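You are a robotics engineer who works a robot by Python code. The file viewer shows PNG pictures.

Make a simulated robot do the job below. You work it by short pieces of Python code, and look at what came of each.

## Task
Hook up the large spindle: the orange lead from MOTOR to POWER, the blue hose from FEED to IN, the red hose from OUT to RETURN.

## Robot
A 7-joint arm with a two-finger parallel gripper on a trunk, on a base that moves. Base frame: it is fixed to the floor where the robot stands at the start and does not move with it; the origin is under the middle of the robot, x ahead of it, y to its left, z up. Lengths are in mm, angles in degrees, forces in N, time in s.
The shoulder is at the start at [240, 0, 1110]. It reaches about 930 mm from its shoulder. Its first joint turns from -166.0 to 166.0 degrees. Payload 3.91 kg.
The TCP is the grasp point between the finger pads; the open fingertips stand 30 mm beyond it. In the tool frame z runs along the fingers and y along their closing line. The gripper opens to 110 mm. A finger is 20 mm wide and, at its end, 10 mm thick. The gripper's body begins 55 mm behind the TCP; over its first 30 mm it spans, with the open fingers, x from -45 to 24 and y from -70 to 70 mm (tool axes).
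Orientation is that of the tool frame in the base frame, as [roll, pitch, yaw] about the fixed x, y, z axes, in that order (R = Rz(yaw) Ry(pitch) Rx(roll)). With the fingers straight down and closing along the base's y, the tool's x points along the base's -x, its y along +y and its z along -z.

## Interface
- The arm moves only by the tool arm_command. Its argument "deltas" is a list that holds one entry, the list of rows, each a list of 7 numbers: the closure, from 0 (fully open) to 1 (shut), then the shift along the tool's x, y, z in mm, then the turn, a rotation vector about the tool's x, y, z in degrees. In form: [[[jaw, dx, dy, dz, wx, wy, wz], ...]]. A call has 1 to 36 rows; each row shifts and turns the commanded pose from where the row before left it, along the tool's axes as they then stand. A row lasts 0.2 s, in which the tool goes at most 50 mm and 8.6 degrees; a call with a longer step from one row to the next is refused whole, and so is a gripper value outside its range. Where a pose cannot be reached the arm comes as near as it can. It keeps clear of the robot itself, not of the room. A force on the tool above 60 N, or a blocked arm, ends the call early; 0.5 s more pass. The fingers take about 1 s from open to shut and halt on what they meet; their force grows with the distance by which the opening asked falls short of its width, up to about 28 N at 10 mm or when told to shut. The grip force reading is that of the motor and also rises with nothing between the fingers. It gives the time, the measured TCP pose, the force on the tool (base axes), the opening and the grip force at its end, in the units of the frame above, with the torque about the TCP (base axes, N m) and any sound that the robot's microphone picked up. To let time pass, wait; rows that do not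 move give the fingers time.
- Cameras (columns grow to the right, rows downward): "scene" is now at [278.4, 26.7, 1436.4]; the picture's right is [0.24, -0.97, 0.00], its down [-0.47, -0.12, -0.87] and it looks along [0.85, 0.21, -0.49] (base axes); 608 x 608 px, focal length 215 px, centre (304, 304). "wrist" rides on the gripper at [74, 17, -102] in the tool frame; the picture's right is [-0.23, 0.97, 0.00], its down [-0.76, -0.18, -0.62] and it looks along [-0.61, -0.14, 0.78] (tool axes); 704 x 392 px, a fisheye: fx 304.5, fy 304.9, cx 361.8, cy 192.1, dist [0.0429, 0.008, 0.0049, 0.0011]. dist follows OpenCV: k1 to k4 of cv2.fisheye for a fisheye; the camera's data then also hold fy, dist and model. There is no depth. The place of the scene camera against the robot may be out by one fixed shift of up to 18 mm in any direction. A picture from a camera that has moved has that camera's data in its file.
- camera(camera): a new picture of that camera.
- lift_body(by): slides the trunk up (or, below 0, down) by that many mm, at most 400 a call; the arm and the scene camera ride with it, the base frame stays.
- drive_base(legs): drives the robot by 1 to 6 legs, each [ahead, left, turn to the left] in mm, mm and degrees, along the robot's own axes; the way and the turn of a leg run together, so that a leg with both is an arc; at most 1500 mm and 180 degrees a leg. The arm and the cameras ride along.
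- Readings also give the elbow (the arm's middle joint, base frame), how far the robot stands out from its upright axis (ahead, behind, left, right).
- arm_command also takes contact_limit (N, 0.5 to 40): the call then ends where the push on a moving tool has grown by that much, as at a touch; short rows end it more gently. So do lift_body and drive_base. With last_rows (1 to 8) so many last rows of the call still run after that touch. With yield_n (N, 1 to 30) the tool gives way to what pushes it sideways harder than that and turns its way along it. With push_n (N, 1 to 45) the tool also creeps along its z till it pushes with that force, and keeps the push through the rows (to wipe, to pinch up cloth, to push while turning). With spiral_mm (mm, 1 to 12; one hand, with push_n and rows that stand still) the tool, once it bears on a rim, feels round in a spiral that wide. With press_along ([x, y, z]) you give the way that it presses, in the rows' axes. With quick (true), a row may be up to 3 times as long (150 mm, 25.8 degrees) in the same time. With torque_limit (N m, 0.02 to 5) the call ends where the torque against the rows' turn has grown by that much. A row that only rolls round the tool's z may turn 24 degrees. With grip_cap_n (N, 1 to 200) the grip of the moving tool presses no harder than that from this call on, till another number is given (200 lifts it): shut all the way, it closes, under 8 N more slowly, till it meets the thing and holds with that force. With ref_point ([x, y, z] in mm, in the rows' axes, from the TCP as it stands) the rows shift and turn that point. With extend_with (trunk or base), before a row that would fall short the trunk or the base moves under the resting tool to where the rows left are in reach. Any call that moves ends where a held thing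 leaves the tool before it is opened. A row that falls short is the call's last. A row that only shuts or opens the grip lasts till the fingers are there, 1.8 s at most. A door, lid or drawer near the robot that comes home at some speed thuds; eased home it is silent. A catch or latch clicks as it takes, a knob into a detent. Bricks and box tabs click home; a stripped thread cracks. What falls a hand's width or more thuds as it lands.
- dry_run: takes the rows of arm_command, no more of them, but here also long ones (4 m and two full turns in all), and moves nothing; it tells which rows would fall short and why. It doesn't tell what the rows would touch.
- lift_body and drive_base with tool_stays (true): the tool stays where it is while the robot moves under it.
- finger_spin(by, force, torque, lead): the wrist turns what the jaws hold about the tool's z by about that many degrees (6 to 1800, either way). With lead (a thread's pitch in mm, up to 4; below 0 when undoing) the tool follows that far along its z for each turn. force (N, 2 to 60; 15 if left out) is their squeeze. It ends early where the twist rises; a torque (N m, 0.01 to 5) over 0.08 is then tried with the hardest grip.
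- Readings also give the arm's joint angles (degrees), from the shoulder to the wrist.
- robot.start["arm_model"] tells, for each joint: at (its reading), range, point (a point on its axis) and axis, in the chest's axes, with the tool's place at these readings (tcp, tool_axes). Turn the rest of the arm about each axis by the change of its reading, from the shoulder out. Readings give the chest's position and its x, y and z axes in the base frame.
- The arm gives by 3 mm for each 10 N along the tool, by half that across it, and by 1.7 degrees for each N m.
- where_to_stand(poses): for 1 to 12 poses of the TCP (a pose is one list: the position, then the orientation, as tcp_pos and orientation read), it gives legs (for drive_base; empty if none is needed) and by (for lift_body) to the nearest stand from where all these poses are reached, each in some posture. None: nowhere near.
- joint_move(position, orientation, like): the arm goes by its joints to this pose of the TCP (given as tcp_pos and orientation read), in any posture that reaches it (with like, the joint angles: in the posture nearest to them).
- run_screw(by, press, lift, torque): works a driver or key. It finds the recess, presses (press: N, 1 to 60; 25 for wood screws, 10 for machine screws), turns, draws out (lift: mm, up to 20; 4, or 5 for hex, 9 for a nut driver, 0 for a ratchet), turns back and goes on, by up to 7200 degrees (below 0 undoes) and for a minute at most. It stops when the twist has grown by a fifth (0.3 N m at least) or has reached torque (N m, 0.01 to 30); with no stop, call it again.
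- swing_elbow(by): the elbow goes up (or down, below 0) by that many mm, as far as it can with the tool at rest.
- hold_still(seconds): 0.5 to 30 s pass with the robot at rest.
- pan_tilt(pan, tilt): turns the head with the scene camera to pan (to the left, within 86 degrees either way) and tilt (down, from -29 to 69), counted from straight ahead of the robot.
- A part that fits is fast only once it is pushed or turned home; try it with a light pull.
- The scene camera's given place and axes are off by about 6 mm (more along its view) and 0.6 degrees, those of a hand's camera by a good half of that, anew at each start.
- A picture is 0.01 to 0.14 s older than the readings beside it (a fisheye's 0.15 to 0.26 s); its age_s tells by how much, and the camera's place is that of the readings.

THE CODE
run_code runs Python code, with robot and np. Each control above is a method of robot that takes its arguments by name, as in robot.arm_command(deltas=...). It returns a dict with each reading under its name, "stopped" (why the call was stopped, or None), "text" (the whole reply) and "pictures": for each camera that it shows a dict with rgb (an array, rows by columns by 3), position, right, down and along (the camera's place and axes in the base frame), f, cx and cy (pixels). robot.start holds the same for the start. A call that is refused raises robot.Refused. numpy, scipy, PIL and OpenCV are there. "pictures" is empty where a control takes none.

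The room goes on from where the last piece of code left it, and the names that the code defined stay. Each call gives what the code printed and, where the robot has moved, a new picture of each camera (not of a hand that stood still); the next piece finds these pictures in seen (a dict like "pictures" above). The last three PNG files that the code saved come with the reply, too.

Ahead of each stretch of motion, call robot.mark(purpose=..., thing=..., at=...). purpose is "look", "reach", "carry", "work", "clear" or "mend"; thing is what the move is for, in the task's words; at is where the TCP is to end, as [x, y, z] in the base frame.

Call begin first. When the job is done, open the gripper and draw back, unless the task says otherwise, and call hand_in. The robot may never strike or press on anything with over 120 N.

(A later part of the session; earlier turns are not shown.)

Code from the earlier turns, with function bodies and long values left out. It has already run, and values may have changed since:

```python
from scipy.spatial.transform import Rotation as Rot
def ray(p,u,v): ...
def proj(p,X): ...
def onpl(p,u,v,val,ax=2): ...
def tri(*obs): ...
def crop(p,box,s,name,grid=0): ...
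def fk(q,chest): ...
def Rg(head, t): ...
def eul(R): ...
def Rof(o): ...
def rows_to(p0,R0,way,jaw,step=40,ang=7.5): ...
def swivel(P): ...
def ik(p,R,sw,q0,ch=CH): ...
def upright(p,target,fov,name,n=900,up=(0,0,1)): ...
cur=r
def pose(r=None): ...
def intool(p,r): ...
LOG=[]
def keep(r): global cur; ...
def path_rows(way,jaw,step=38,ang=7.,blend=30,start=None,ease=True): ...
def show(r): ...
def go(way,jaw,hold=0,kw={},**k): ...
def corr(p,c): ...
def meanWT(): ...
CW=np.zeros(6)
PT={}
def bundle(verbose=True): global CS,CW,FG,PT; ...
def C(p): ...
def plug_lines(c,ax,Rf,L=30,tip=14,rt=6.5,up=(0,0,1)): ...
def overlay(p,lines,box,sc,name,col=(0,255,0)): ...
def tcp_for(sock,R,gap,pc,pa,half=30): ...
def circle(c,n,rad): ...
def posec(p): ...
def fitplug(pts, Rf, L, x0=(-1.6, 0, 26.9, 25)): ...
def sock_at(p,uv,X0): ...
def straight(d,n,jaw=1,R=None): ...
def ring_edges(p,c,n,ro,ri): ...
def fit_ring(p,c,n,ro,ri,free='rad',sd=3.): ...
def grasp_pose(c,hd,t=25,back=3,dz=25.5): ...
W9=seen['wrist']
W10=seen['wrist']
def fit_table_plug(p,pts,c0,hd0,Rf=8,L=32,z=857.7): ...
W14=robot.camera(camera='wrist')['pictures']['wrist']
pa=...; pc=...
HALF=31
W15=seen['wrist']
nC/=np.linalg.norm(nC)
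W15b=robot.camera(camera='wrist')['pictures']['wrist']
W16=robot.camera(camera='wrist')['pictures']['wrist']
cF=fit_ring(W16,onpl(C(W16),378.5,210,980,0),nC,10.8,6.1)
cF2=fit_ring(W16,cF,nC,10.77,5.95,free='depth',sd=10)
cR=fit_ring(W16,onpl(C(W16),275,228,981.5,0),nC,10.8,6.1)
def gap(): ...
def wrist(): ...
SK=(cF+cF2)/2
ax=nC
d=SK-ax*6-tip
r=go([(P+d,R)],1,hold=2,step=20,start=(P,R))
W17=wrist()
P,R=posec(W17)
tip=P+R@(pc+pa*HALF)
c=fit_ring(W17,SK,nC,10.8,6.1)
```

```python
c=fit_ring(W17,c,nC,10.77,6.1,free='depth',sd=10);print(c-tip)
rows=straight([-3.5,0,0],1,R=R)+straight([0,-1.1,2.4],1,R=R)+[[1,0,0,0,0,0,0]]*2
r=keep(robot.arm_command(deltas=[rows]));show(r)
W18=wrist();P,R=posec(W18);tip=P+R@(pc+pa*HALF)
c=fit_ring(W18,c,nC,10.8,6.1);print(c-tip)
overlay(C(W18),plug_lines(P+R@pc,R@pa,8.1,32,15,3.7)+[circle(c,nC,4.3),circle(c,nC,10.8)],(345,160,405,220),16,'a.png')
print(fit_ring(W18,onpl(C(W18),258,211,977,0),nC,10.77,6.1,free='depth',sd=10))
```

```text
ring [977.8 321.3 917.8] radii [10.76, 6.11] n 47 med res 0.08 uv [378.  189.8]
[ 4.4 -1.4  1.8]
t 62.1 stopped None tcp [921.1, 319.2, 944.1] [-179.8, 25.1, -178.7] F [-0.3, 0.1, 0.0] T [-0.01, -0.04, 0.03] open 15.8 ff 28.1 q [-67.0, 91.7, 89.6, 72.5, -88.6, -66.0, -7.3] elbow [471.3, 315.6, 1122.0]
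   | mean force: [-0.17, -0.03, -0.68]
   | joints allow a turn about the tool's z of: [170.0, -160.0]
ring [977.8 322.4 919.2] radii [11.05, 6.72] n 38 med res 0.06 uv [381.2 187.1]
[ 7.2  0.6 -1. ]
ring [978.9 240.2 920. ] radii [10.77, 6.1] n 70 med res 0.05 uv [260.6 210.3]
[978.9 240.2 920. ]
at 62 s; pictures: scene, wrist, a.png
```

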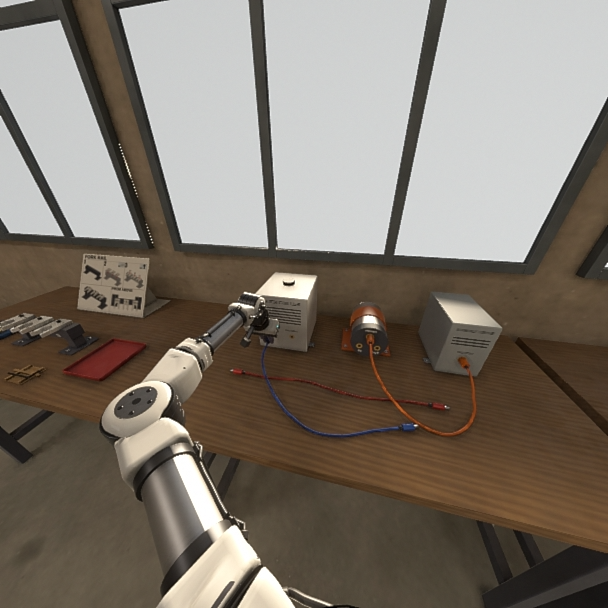

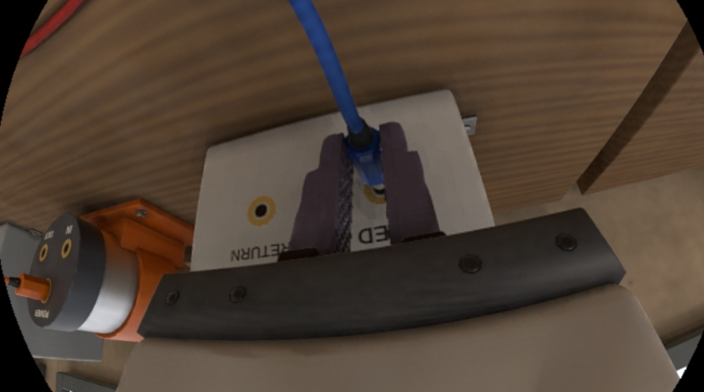

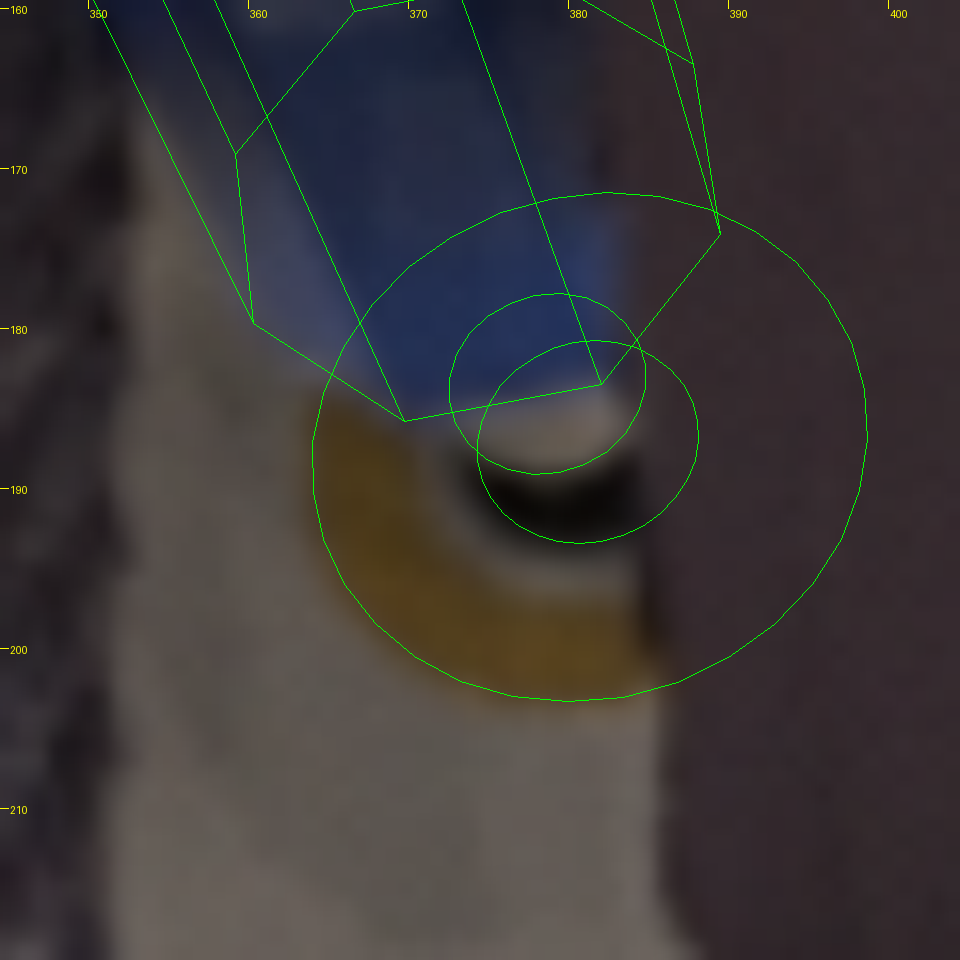

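```python
SK=c
rows=straight([.5,.6,.9],1,R=R)+straight(ax*21,8,R=R)
r=keep(robot.arm_command(deltas=[rows],contact_limit=7));show(r);gap()
```

```text
t 64.2 stopped stopped in row 8: the force on the tool changed by as much as was asked; the commanded pose now lies on the row's line, as far along as the tool got tcp [933.5, 321.0, 944.8] [-179.7, 24.4, -178.5] F [0.5, 0.0, 0.5] T [0.01, 0.01, 0.06] open 15.7 ff 28.3 q [-64.3, 91.5, 89.0, 68.2, -88.9, -67.1, -5.7] elbow [487.6, 306.4, 1123.7]
   | joints allow a turn about the tool's z of: [170.0, -160.0]
   | stopped in row 8: the force on the tool changed by as much as was asked; the commanded pose now lies on the row's line, as far along as the tool got
tip to socket [-5.  -0.2 -0.7]
at 64 s; pictures: scene, wrist
```

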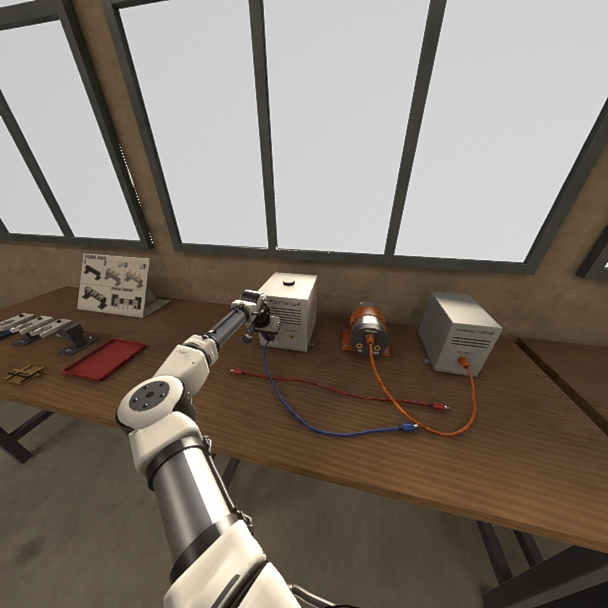

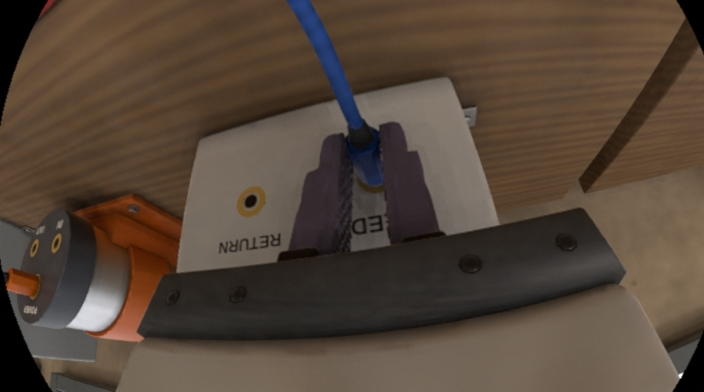

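```python
r=keep(robot.arm_command(deltas=[straight(ax*12,6,R=R)],contact_limit=28));show(r);gap()
```

```text
t 65.7 stopped None tcp [938.9, 321.4, 945.8] [-179.8, 24.0, -178.7] F [-21.0, -3.2, 1.3] T [-0.07, 0.42, -0.04] open 15.7 ff 28.2 q [-62.8, 91.2, 88.7, 65.7, -89.0, -67.9, -4.6] elbow [496.4, 304.8, 1116.7]
   | joints allow a turn about the tool's z of: [170.0, -170.0]
   | heard: snap
tip to socket [-10.2  -0.5  -1.4]
at 66 s; pictures: scene, wrist
```

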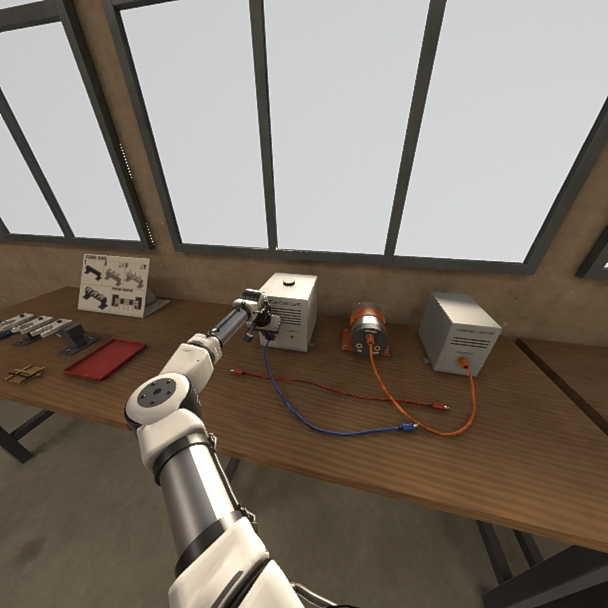

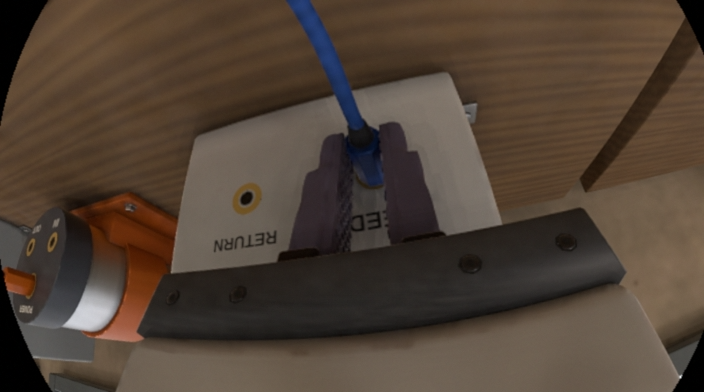

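```python
rows=straight(-ax*9.3,4,R=R)+[[1,0,0,0,0,0,0]]*2
r=keep(robot.arm_command(deltas=[rows],contact_limit=30));show(r);gap()
W19=wrist();S19=robot.camera(camera='scene')['pictures']['scene']
crop(S19,(370,390,460,450),14,'a.png',5)
crop(W19,(335,120,405,215),11,'b.png',10)
crop(W19,(0,190,120,340),8,'c.png',10)
```

```text
t 67.1 stopped None tcp [938.1, 321.0, 944.2] [-179.9, 25.3, -178.5] F [5.4, 2.5, -1.9] T [0.07, -0.07, 0.15] open 15.7 ff 27.9 q [-64.0, 91.0, 88.5, 67.9, -87.9, -66.6, -5.9] elbow [490.0, 309.3, 1119.7]
   | mean force: [5.65, 1.79, -2.06]
   | joints allow a turn about the tool's z of: [170.0, -160.0]
tip to socket [-10.   -0.4  -0.9]
at 67 s; pictures: scene, wrist, a.png, b.png, c.png
```

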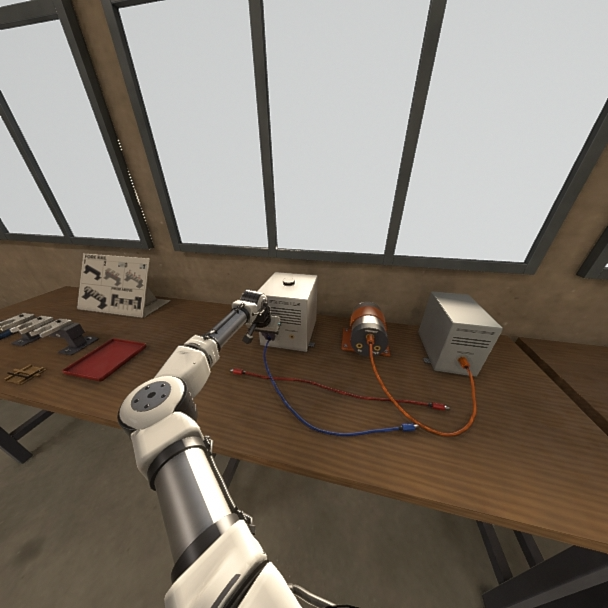

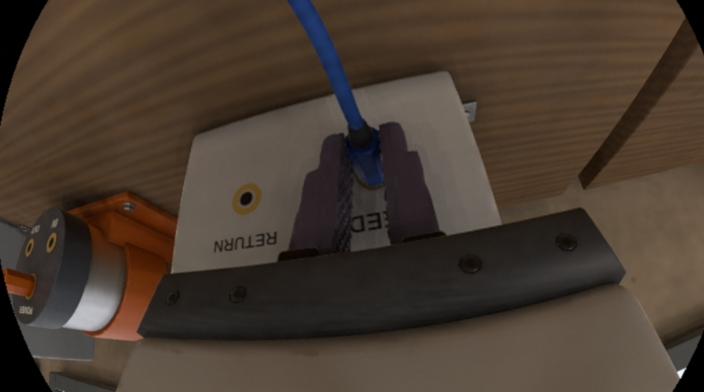

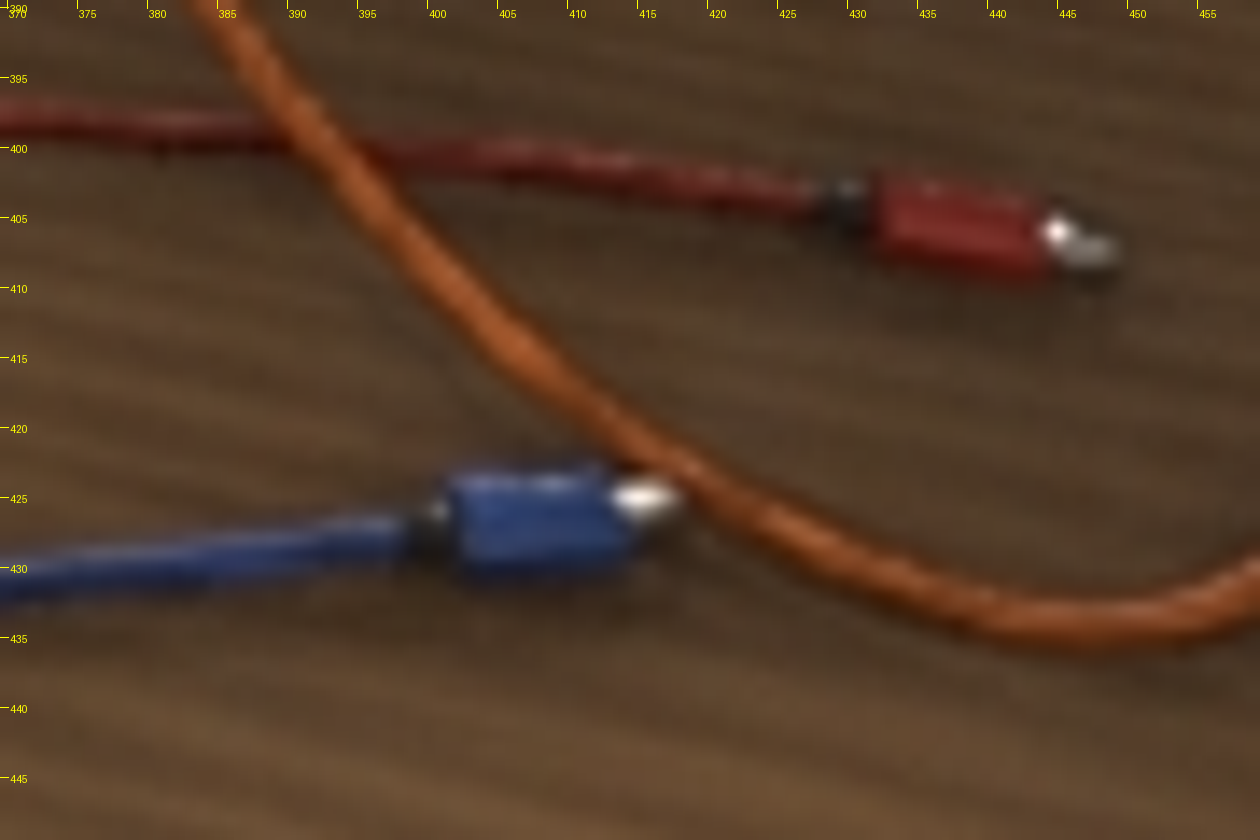

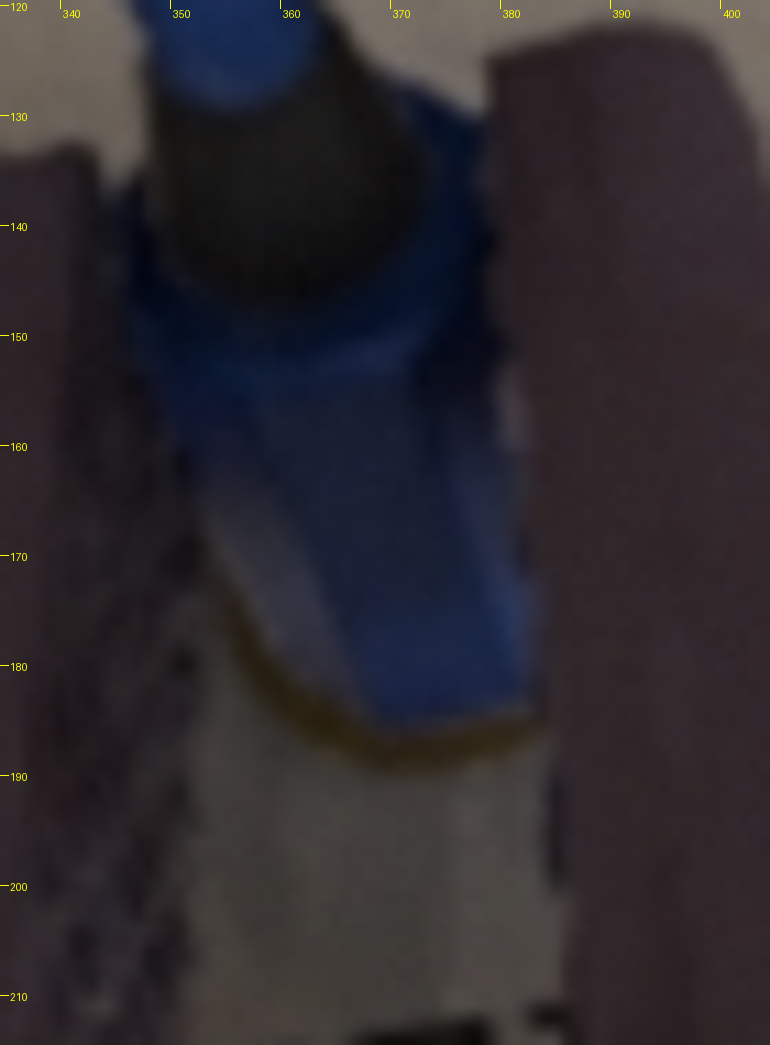

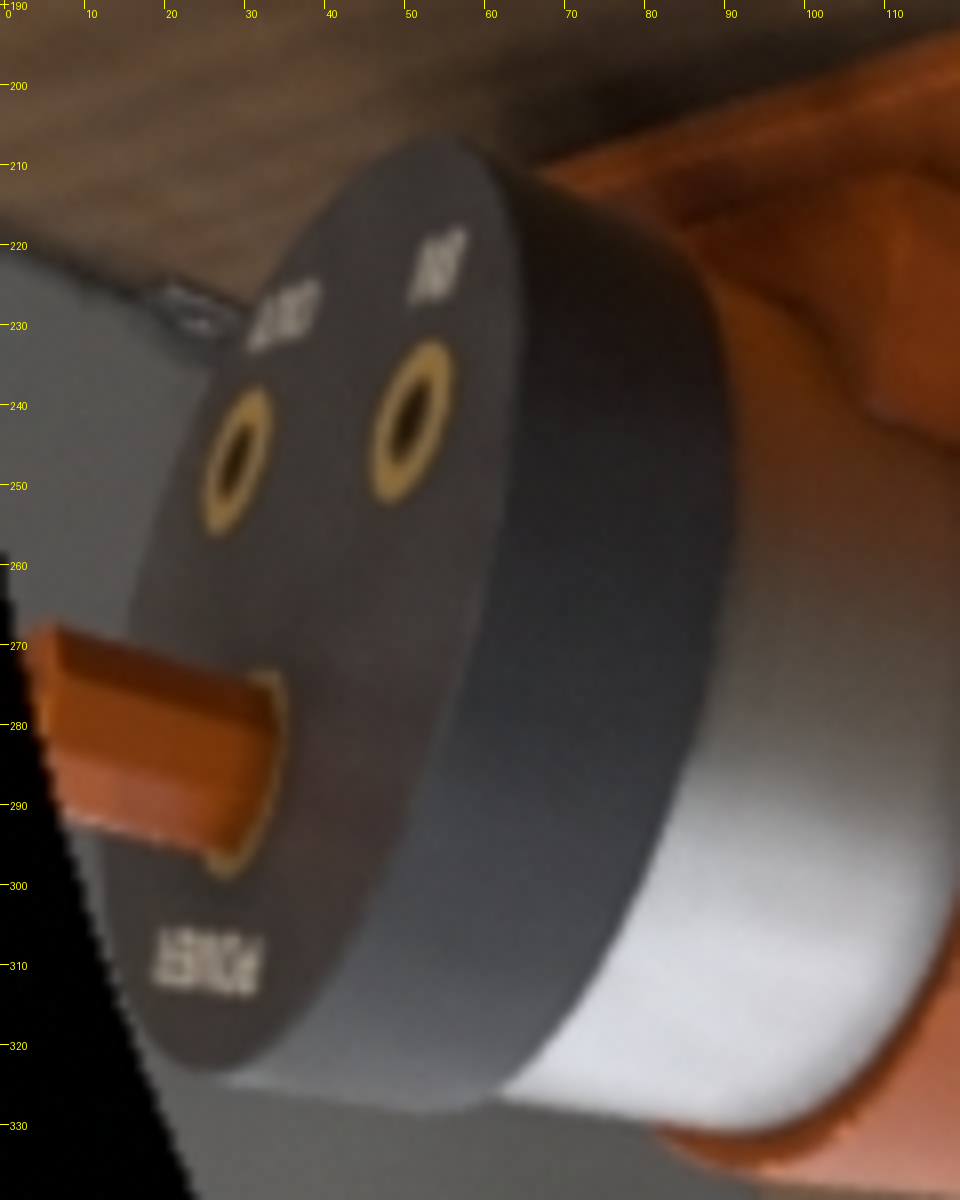

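```python
Sc=C(S19)
a_,b_,t_=[onpl(Sc,*uv,857.2) for uv in((402,427),(413.5,426.3),(418,425.5))];print(a_,b_,t_,onpl(Sc,385,429,853))
print('orange',[onpl(Sc,*uv,z)[:2] for uv,z in[((400,409),868),((408,416.5),862),((415,421.5),858),((425,427),855)]])
hd=np.degrees(np.arctan2(*(b_-a_)[1::-1]));print(hd);cB=(a_+b_)/2+[-3,0,0]
def Rroll(h,roll,t=25):
    f=np.array([np.cos(np.radians(h)),np.sin(np.radians(h)),0]);return Rot.from_rotvec(-f*np.radians(roll)).as_matrix()@Rg(h,t)   # roll>0: hand leans to the left
IN=np.array([984.5,-16,921]);OUT=np.array([987,-80,921]);nS=np.array([1,.038,0]);nS/=np.linalg.norm(nS)
pg,Rp=grasp_pose(cB,hd,dz=28,back=5)
P,R=pose();Ri=Rroll(2.2,30)
way=[(P-50*R[:,2]+[-5,0,0],R),([810,130,1010],Rg(-25,25)),(pg-45*Rp[:,2],Rp)]
d=robot.dry_run(deltas=[rows_to(P,R,way+[(pg,Rp),(pg+[0,0,40],Rp),([790,10,960],Rroll(-25,20)),(tcp_for(IN,Ri,45,pc,pa),Ri),(tcp_for(IN,Ri,-22,pc,pa),Ri)],.62,step=200,ang=30)]);print(d['text'])
CH=np.array(cur['chest position'])
for sw in (100,80,60,40): 
    q,e=ik(tcp_for(IN,Ri,-15,pc,pa),Ri,sw,np.array([-37,97,88,85,-77,-76,-51.]),CH);print(sw,q,round(e,2),fk(q,CH)[2][[3,5]])
```

```text
[ 742.7 -145.3  857.2] [ 752.3 -176.2  857.2] [ 757.7 -188.6  857.2] [ 728.6 -100.6  853. ]
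orange [array([ 790.3, -144.1]), array([ 775.6, -164.7]), array([ 767.5, -182.6]), array([ 759.3, -207.2])]
-72.6965528438204
every row is in reach
100 [-52.4  82.4  83.4  88.4 -89.2 -58.6 -42.5] 0.0 [[ 547.2  261.5 1068.2]
 [ 860.4   83.8 1103.2]]
80 [ -52.2   96.3   97.8   88.4 -105.   -44.8  -40.4] 0.0 [[ 548.4  261.6 1146.5]
 [ 860.4   83.8 1103.2]]
60 [ -48.5  109.7  113.1   88.4 -127.1  -32.3  -30.6] 0.0 [[ 553.4  235.3 1220.1]
 [ 860.4   83.8 1103.2]]
40 [ -40.3  121.6  131.    88.4 -162.9  -24.2   -6.4] 0.0 [[ 561.8  185.6 1280.1]
 [ 860.4   83.9 1103.1]]
at 67 s; pictures: scene, wrist
```

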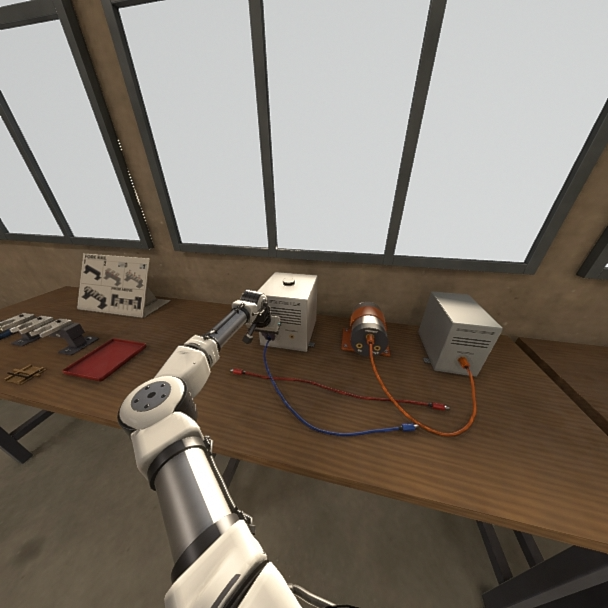

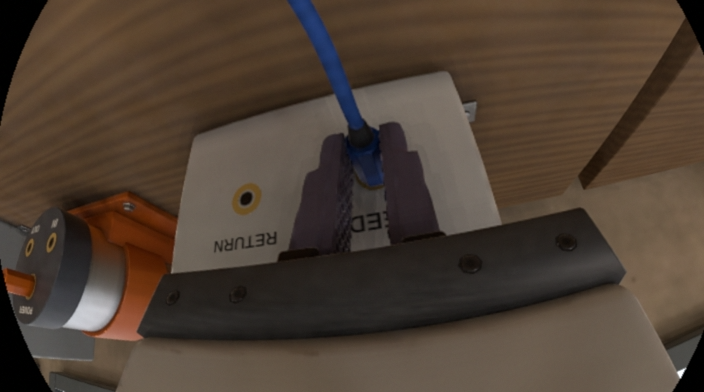

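```python
J=.745
robot.mark(purpose="clear",thing="blue hose",at=way[0][0].tolist())
rows=[[J,0,0,0,0,0,0]]+path_rows(way[:1],J,step=30)
r=keep(robot.arm_command(deltas=[rows]));show(r)
robot.mark(purpose="reach",thing="blue hose",at=pg.tolist())
r=go(way[1:],J,step=40,blend=50,hold=2)
W20=wrist();f_=np.array([np.cos(np.radians(hd)),np.sin(np.radians(hd)),0])
overlay(C(W20),plug_lines(cB,f_,8.1,32,15,3.7),(325,55,435,165),9,'a.png')
crop(W20,(325,55,435,165),9,'b.png',10)
```

```text
t 69.4 stopped None tcp [908.6, 319.6, 990.6] [-179.8, 24.7, -178.9] F [-0.4, -0.7, -0.5] T [-0.01, 0.01, -0.02] open 28.4 ff 0.1 q [-68.6, 94.6, 85.9, 74.3, -90.3, -70.7, -7.5] elbow [463.5, 321.9, 1145.0]
   | joints allow a turn about the tool's z of: [180.0, -160.0]
t 73.0 stopped None tcp [735.0, -125.3, 924.5] [179.5, 25.0, 107.2] F [-0.2, 0.1, 0.5] T [0.03, 0.0, -0.01] open 28.4 ff 0.1 q [-54.9, 88.1, 88.9, 121.9, -91.3, -67.0, 6.2] elbow [536.4, 274.3, 1096.6]
   | mean force: [0.29, -0.33, 0.29]
   | joints allow a turn about the tool's z of: [160.0, -190.0]
at 73 s; pictures: scene, wrist, a.png, b.png
```

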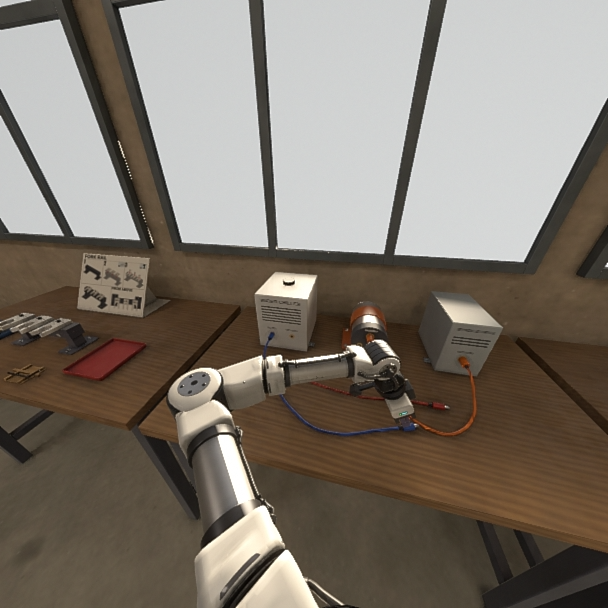

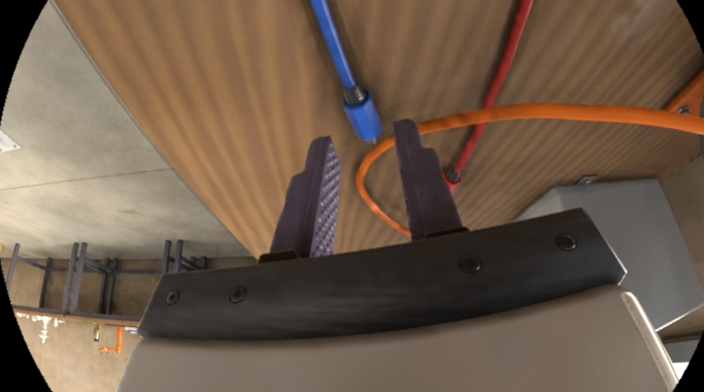

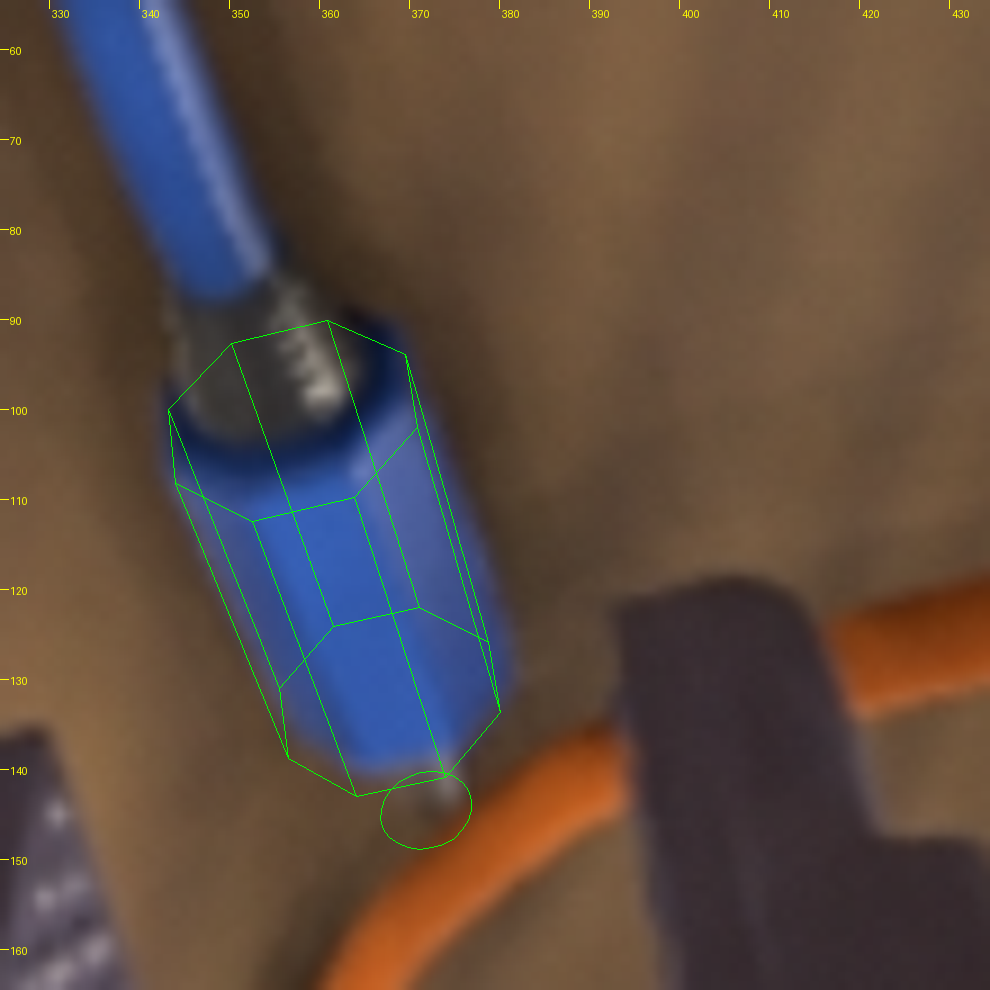

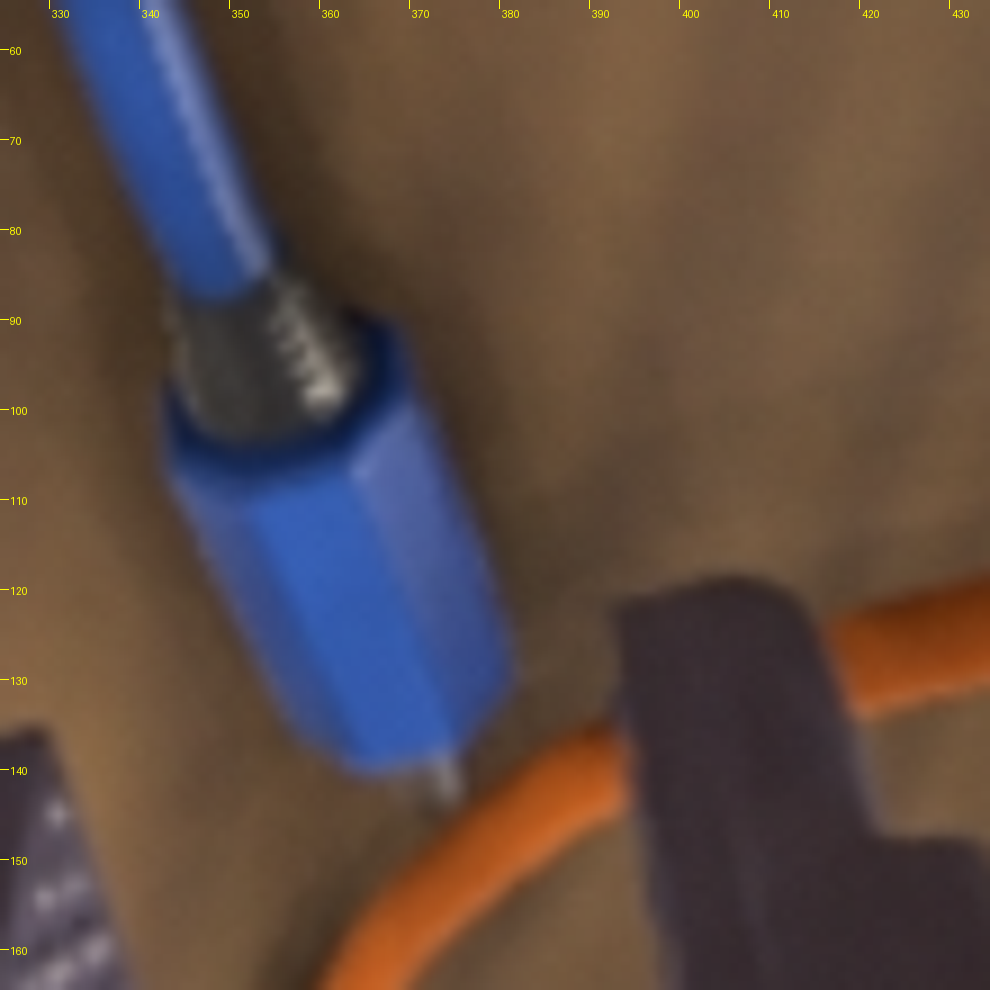

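```python
cB,hd=fit_table_plug(W20,[(-1,112.5,352.3,108.3),(-1,67.5,363,105.8),(-1,202.5,342,97),(-1,157.5,343,106),(-1,-22.5,368.3,90.5),(-1,22.5,370.5,98.5),(1,112.5,364.5,140.5),(1,67.5,375,138.3),(1,157.5,357,135.5),(1,22.5,382,130.5)],cB,hd,z=857.2)
def trace(pA,uvA,pB,uvB):
    from scipy.interpolate import interp1d
    uvB=np.array(uvB,float);t=np.linspace(0,len(uvB)-1,300);B=interp1d(np.arange(len(uvB)),uvB,axis=0,kind='quadratic')(t);out=[]
    for uv in uvA:
        c=[tri((pA,*uv),(pB,*b)) for b in B];k=np.argmin([x[1][0] for x in c]);out.append(c[k][0])
    return np.array(out)
ORG=trace(C(W20),[(368,160),(380,147),(392,140),(425,127),(470,117),(520,111),(580,112),(640,117),(690,123)],C(S19),[(369.5,346),(370.5,358),(374,369),(379,379),(385,390),(394,401.5),(400,409),(408,416.5),(415,421.5),(425,427),(435,431.5),(447,434)])
f_=np.array([np.cos(np.radians(hd)),np.sin(np.radians(hd)),0]);l_=np.cross([0,0,1],f_)
for X in ORG: print(X,' along/left',round((X-cB)@f_,1),round((X-cB)@l_,1))
```

```text
[ 744.3 -157.7  -71.     8.1   32. ] [-0.6  0.9  0.1  0.5  0.3 -0.   0.1 -0.8  0.6 -0.4 -0.2 -0.2  0.5 -0.3
 -0.  -0.4  0.3  0.6 -0.9  0.   0.3  0. ]
[ 751.4 -197.   866.9]  along/left 39.4 -6.1
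[ 761.8 -198.2  854.9]  along/left 44.0 3.3
[ 765.2 -176.7  863.8]  along/left 24.8 13.5
[ 777.  -145.3  878.2]  along/left -1.1 35.0
[ 794.8 -125.2  887.4]  along/left -14.2 58.3
[ 810.3 -106.1  898.8]  along/left -27.2 79.2
[827.6 -88.2 913.3]  along/left -38.6 101.4
[847.3 -74.7 925. ]  along/left -44.9 124.4
[865.4 -63.4 934.9]  along/left -49.6 145.2
at 73 s; pictures: none, as the robot has not moved
```

```python
pg,Rp=grasp_pose(cB-l_*1.5,hd,dz=27.7,back=4.5);print(pg)
robot.mark(purpose="reach",thing="blue hose",at=pg.tolist())
P,R=posec(W20)
r=go([(pg,Rp)],J,step=22,start=(P,R))
assert r['stopped'] is None and abs(r['wrist_force'][2])<6
r=keep(robot.arm_command(deltas=[[[1,0,0,0,0,0,0]]]));show(r)
W21=wrist()
crop(W21,(325,100,405,200),11,'b.png',10)
```

```text
[ 737.6 -142.9  882.3]
t 74.3 stopped None tcp [737.6, -144.1, 882.2] [-179.8, 25.0, 109.0] F [-0.7, -0.7, -0.8] T [0.02, 0.0, -0.01] open 28.4 ff 0.0 q [-52.0, 86.1, 94.3, 120.8, -85.7, -63.3, 2.3] elbow [546.7, 260.4, 1080.1]
   | joints allow a turn about the tool's z of: [170.0, -190.0]
t 75.1 stopped None tcp [737.6, -144.0, 882.2] [-179.8, 25.0, 109.0] F [-0.1, -0.7, -0.6] T [0.03, 0.0, 0.01] open 15.4 ff 27.9 q [-52.0, 86.1, 94.3, 120.8, -85.6, -63.3, 2.3] elbow [546.7, 260.4, 1080.1]
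   | mean force: [-0.02, -0.01, 0.07]
   | joints allow a turn about the tool's z of: [170.0, -190.0]
at 75 s; pictures: scene, wrist, b.png
```

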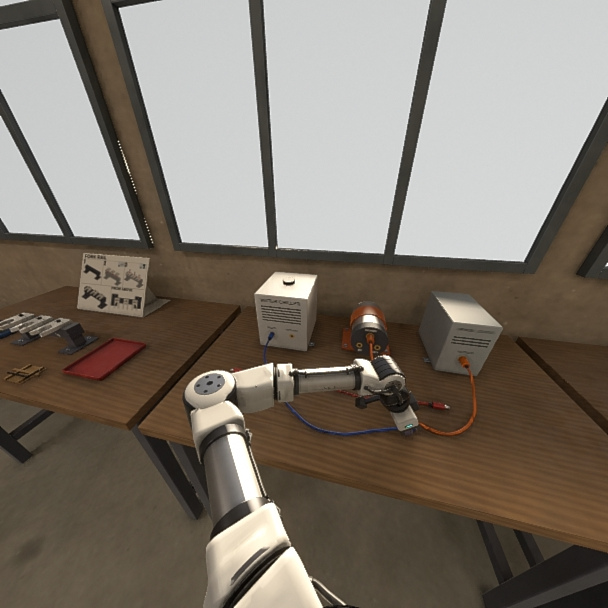

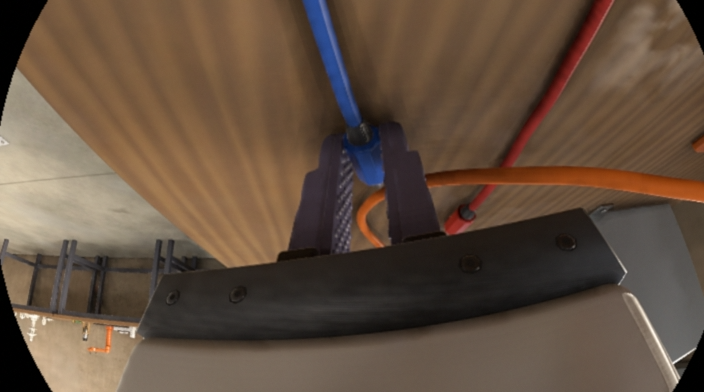

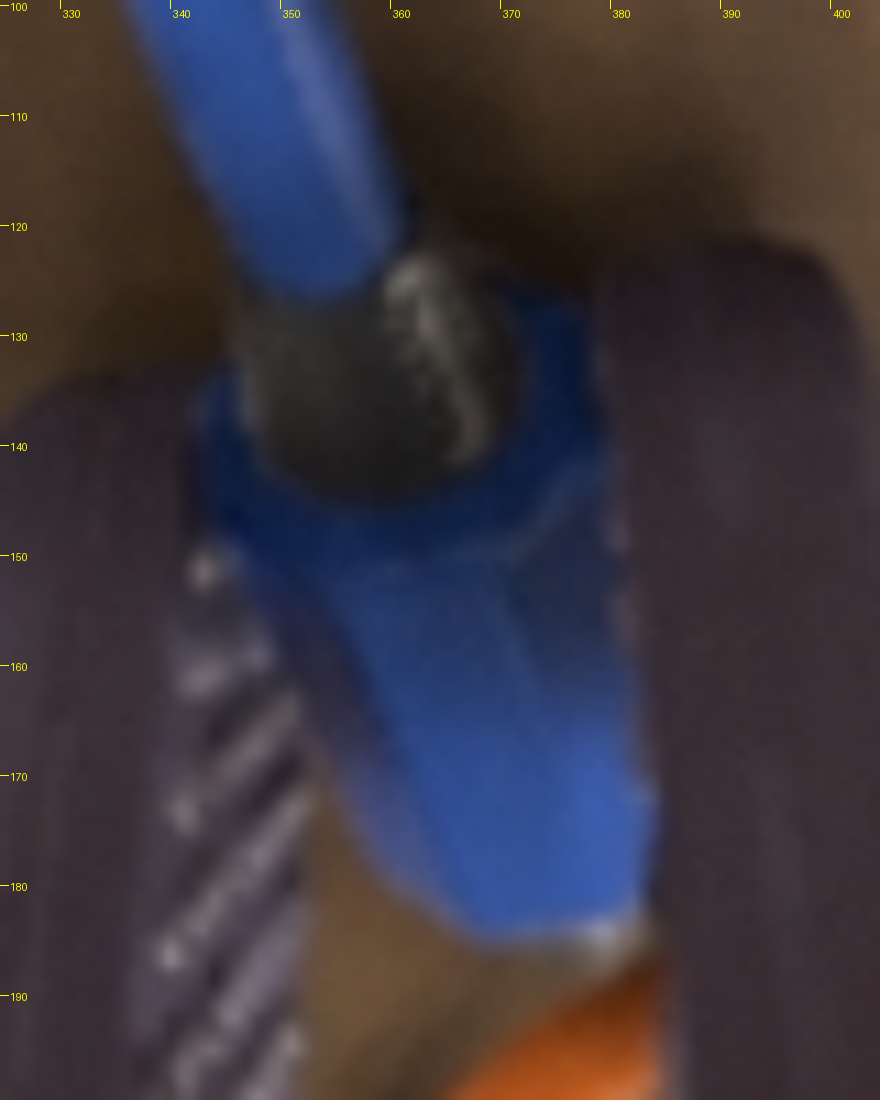

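```python
def on_table_fix(pc,P,R,z=857.0):
    o=corr(meanWT(),CW)['position'];d=pc-o;k=(z-(P+R@o)[2])/(R@d)[2];return o+k*d
pc1=pc.copy();print('first blue',pc1,on_table_fix(pc1,*posec(W14)))
pc,pa=fitplug([(-1,112.5,354.5,152.5),(-1,67.5,369.7,149.3),(-1,202.5,342.8,134.5),(-1,157.5,344,146.5),(-1,-22.5,377,127),(1,112.5,368.5,185),(1,67.5,381.5,182.5),(1,157.5,359.5,179.5)],8.1,32,x0=(-4,0,29,25))
pc=on_table_fix(pc,*posec(W21));print(pc)
P,R=pose();Ri=Rroll(2.2,30)
pm=tcp_for(IN,Ri,40,pc,pa,HALF)+Ri[:,1]*5;print(pm)
way=[(P+[-6,22,42],Rg(-66,25)),([785,-15,955],Rroll(-28,16)),(pm+[-30,3,2],Rroll(-3,28)),(pm,Ri)]
rows=path_rows(way,1,step=34,ang=6.5,blend=30);d=robot.dry_run(deltas=[rows]);print(d['text'])
assert 'every row' in d['text']
robot.mark(purpose="carry",thing="blue hose",at=tcp_for(IN,Ri,-15,pc,pa,HALF).tolist())
r=go(way,1,step=34,ang=6.5,blend=30,hold=2)
W22=wrist();P,R=posec(W22)
overlay(C(W22),plug_lines(P+R@pc,R@pa,8.3,32,15,3.7,up=-R[:,2])+[circle(IN,nS,4.3),circle(IN,nS,10.8)],(325,105,405,235),9,'a.png')
```

```text
first blue [-6.7  0.6 29.6] [-8.8  0.2 32.9]
plug [-5.1  0.5 28.7 24.5] res [ 0.5 -0.3  0.3  0.2 -0.2  0.3 -0.1 -0.1 -0.5 -0.5 -0.1  0.1  0.7  0.1
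 -0.2  0.3 -0.  -0.7 -0.7 -0.2]
[-7.   0.1 31.8]
[893.1  -2.7 940.4]
every row is in reach
t 78.6 stopped None tcp [893.0, -5.2, 941.1] [-147.5, 21.4, -164.4] F [0.4, -0.3, -0.6] T [0.02, 0.03, -0.02] open 15.4 ff 28.1 q [-60.2, 84.0, 86.4, 101.6, -87.5, -56.4, -49.5] elbow [508.8, 293.2, 1074.6]
   | mean force: [0.2, -0.44, -0.55]
   | joints allow a turn about the tool's z of: [220.0, -120.0]
at 79 s; pictures: scene, wrist, a.png
```

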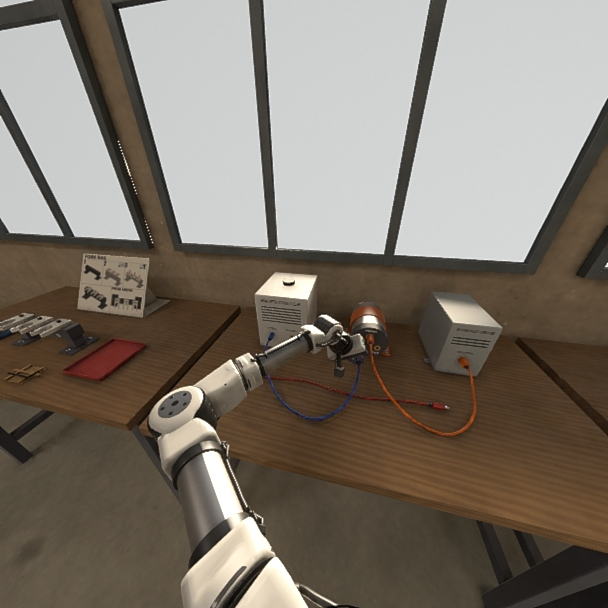

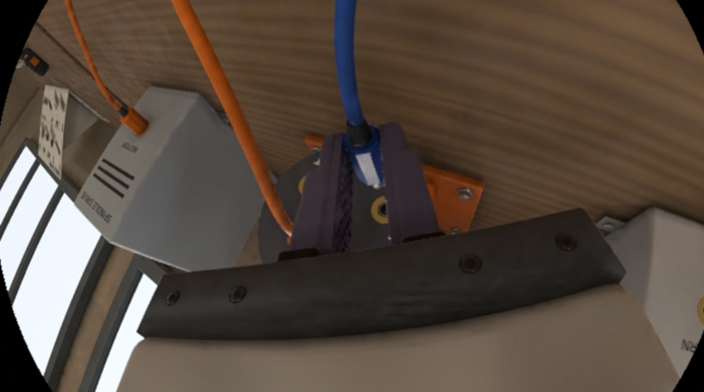

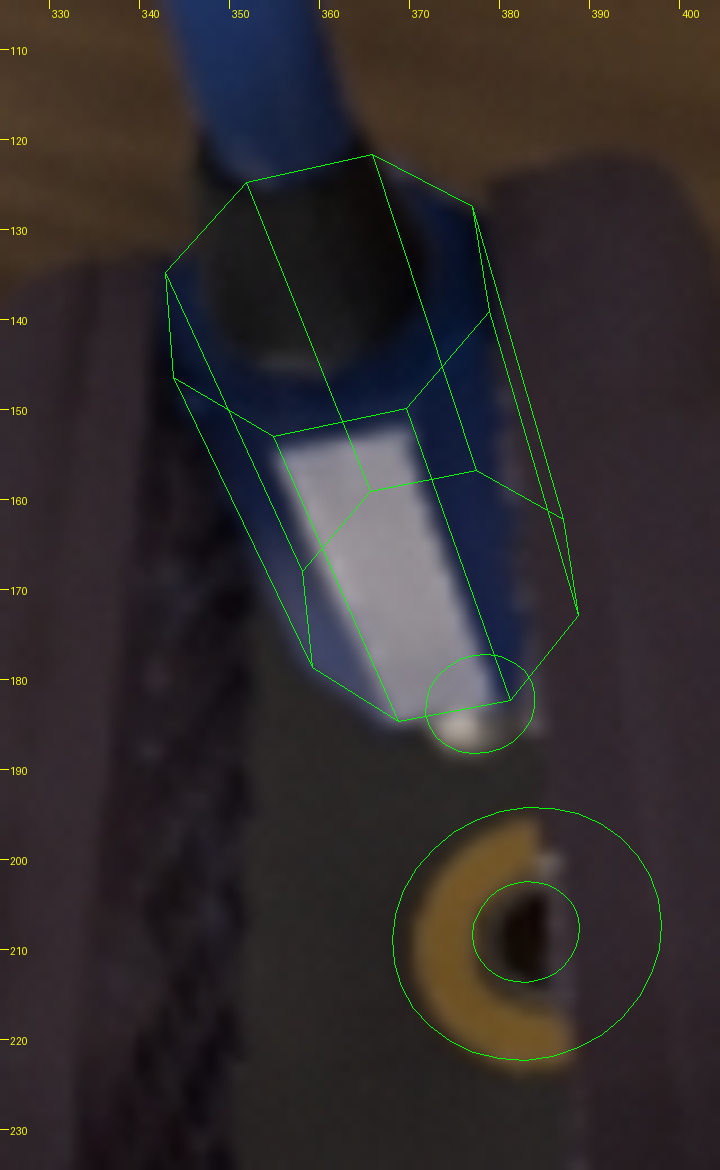

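```python
c=fit_ring(W22,IN,nS,10.8,6.1);c2=fit_ring(W22,c,nS,10.77,5.95,free='depth',sd=2)
SK=c2;ax=nS;tip=P+R@(pc+pa*HALF);d=SK-ax*8-tip;print(d,np.round(R@pa,3).tolist())
Pf=P+d+ax*23;print('POWER plug in tool frame at the end',R.T@(np.array([955,-49.5,967])-Pf),R.T@(np.array([985,-48.3,967])-Pf))
robot.mark(purpose="work",thing="blue hose into IN",at=Pf.tolist())
r=go([(P+d,R)],1,hold=2,step=20,start=(P,R));gap()
W23=wrist();P,R=posec(W23);tip=P+R@(pc+pa*HALF)
c=fit_ring(W23,SK,nS,10.8,6.1);print(c-tip)
c2=fit_ring(W23,c,nS,10.8,6.1,free='depth',sd=.5);print(c2-tip)
overlay(C(W23),[plug_lines(P+R@pc,R@pa,8.3,32,15,3.7)[2],circle(c2,nS,4.3),circle(c2,nS,10.8)],(345,160,405,220),16,'a.png')
```

```text
ring [984.4 -14.1 921.1] radii [10.65, 5.99] n 46 med res 0.05 uv [385.3 208.9]
ring [986.  -14.5 920.6] radii [10.76, 5.96] n 46 med res 0.05 uv [385.3 209. ]
[33.4  0.1  0.9] [0.999, 0.048, 0.007]
POWER plug in tool frame at the end [ -2.  -52.2   3.4] [-29.2 -52.3  16.1]
t 79.9 stopped None tcp [926.7, -3.5, 941.9] [-147.4, 21.4, -164.5] F [-0.4, 0.0, -0.4] T [0.02, -0.03, -0.01] open 15.4 ff 28.0 q [-55.9, 83.5, 85.6, 93.9, -89.1, -56.8, -45.3] elbow [528.2, 276.7, 1074.0]
   | mean force: [0.31, -0.18, -0.52]
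   | joints allow a turn about the tool's z of: [210.0, -120.0]
tip to socket [ 8.1 -0.3  0.9]
ring [986.1 -16.2 920.1] radii [10.89, 6.25] n 41 med res 0.04 uv [377.2 187.7]
[ 8.  -1.6  0.2]
ring [986.1 -16.2 920.2] radii [10.8, 6.11] n 42 med res 0.04 uv [377.  187.9]
[ 8.  -1.6  0.3]
at 80 s; pictures: scene, wrist, a.png
```

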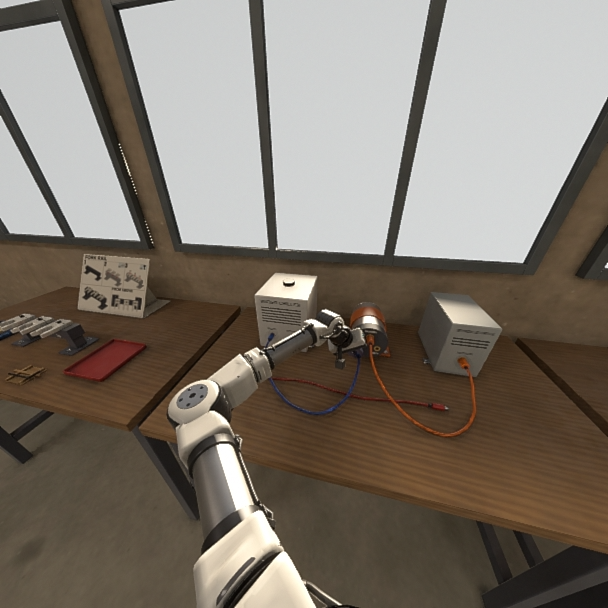

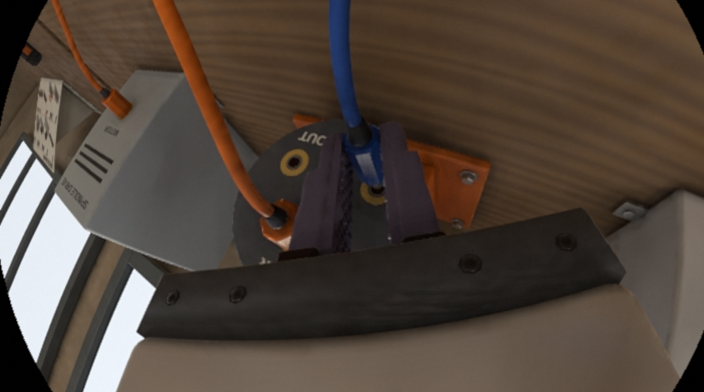

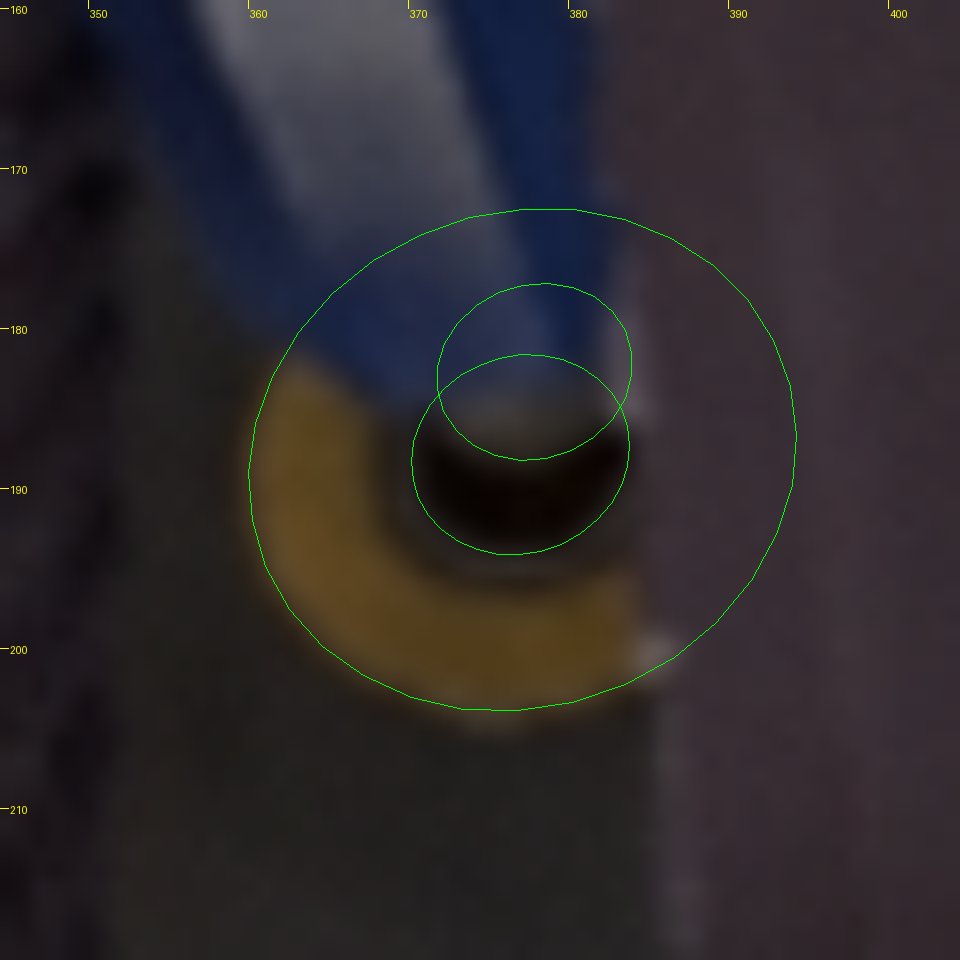

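```python
SK=c2
rows=straight([2,-1.4,.4],1,R=R)+straight(ax*23,8,R=R)
r=keep(robot.arm_command(deltas=[rows],contact_limit=7));show(r);gap()
```

```text
t 82.4 stopped stopped in row 9: the force on the tool changed by as much as was asked; the commanded pose now lies on the row's line, as far along as the tool got tcp [947.7, -4.1, 941.3] [-147.3, 21.2, -164.8] F [0.5, -2.4, -0.3] T [-0.05, -0.04, -0.12] open 15.4 ff 28.1 q [-52.8, 82.9, 84.5, 88.6, -90.1, -57.6, -42.3] elbow [543.4, 267.0, 1074.2]
   | joints allow a turn about the tool's z of: [210.0, -130.0]
   | stopped in row 9: the force on the tool changed by as much as was asked; the commanded pose now lies on the row's line, as far along as the tool got
tip to socket [-12.7  -1.1   1.2]
at 82 s; pictures: scene, wrist
```

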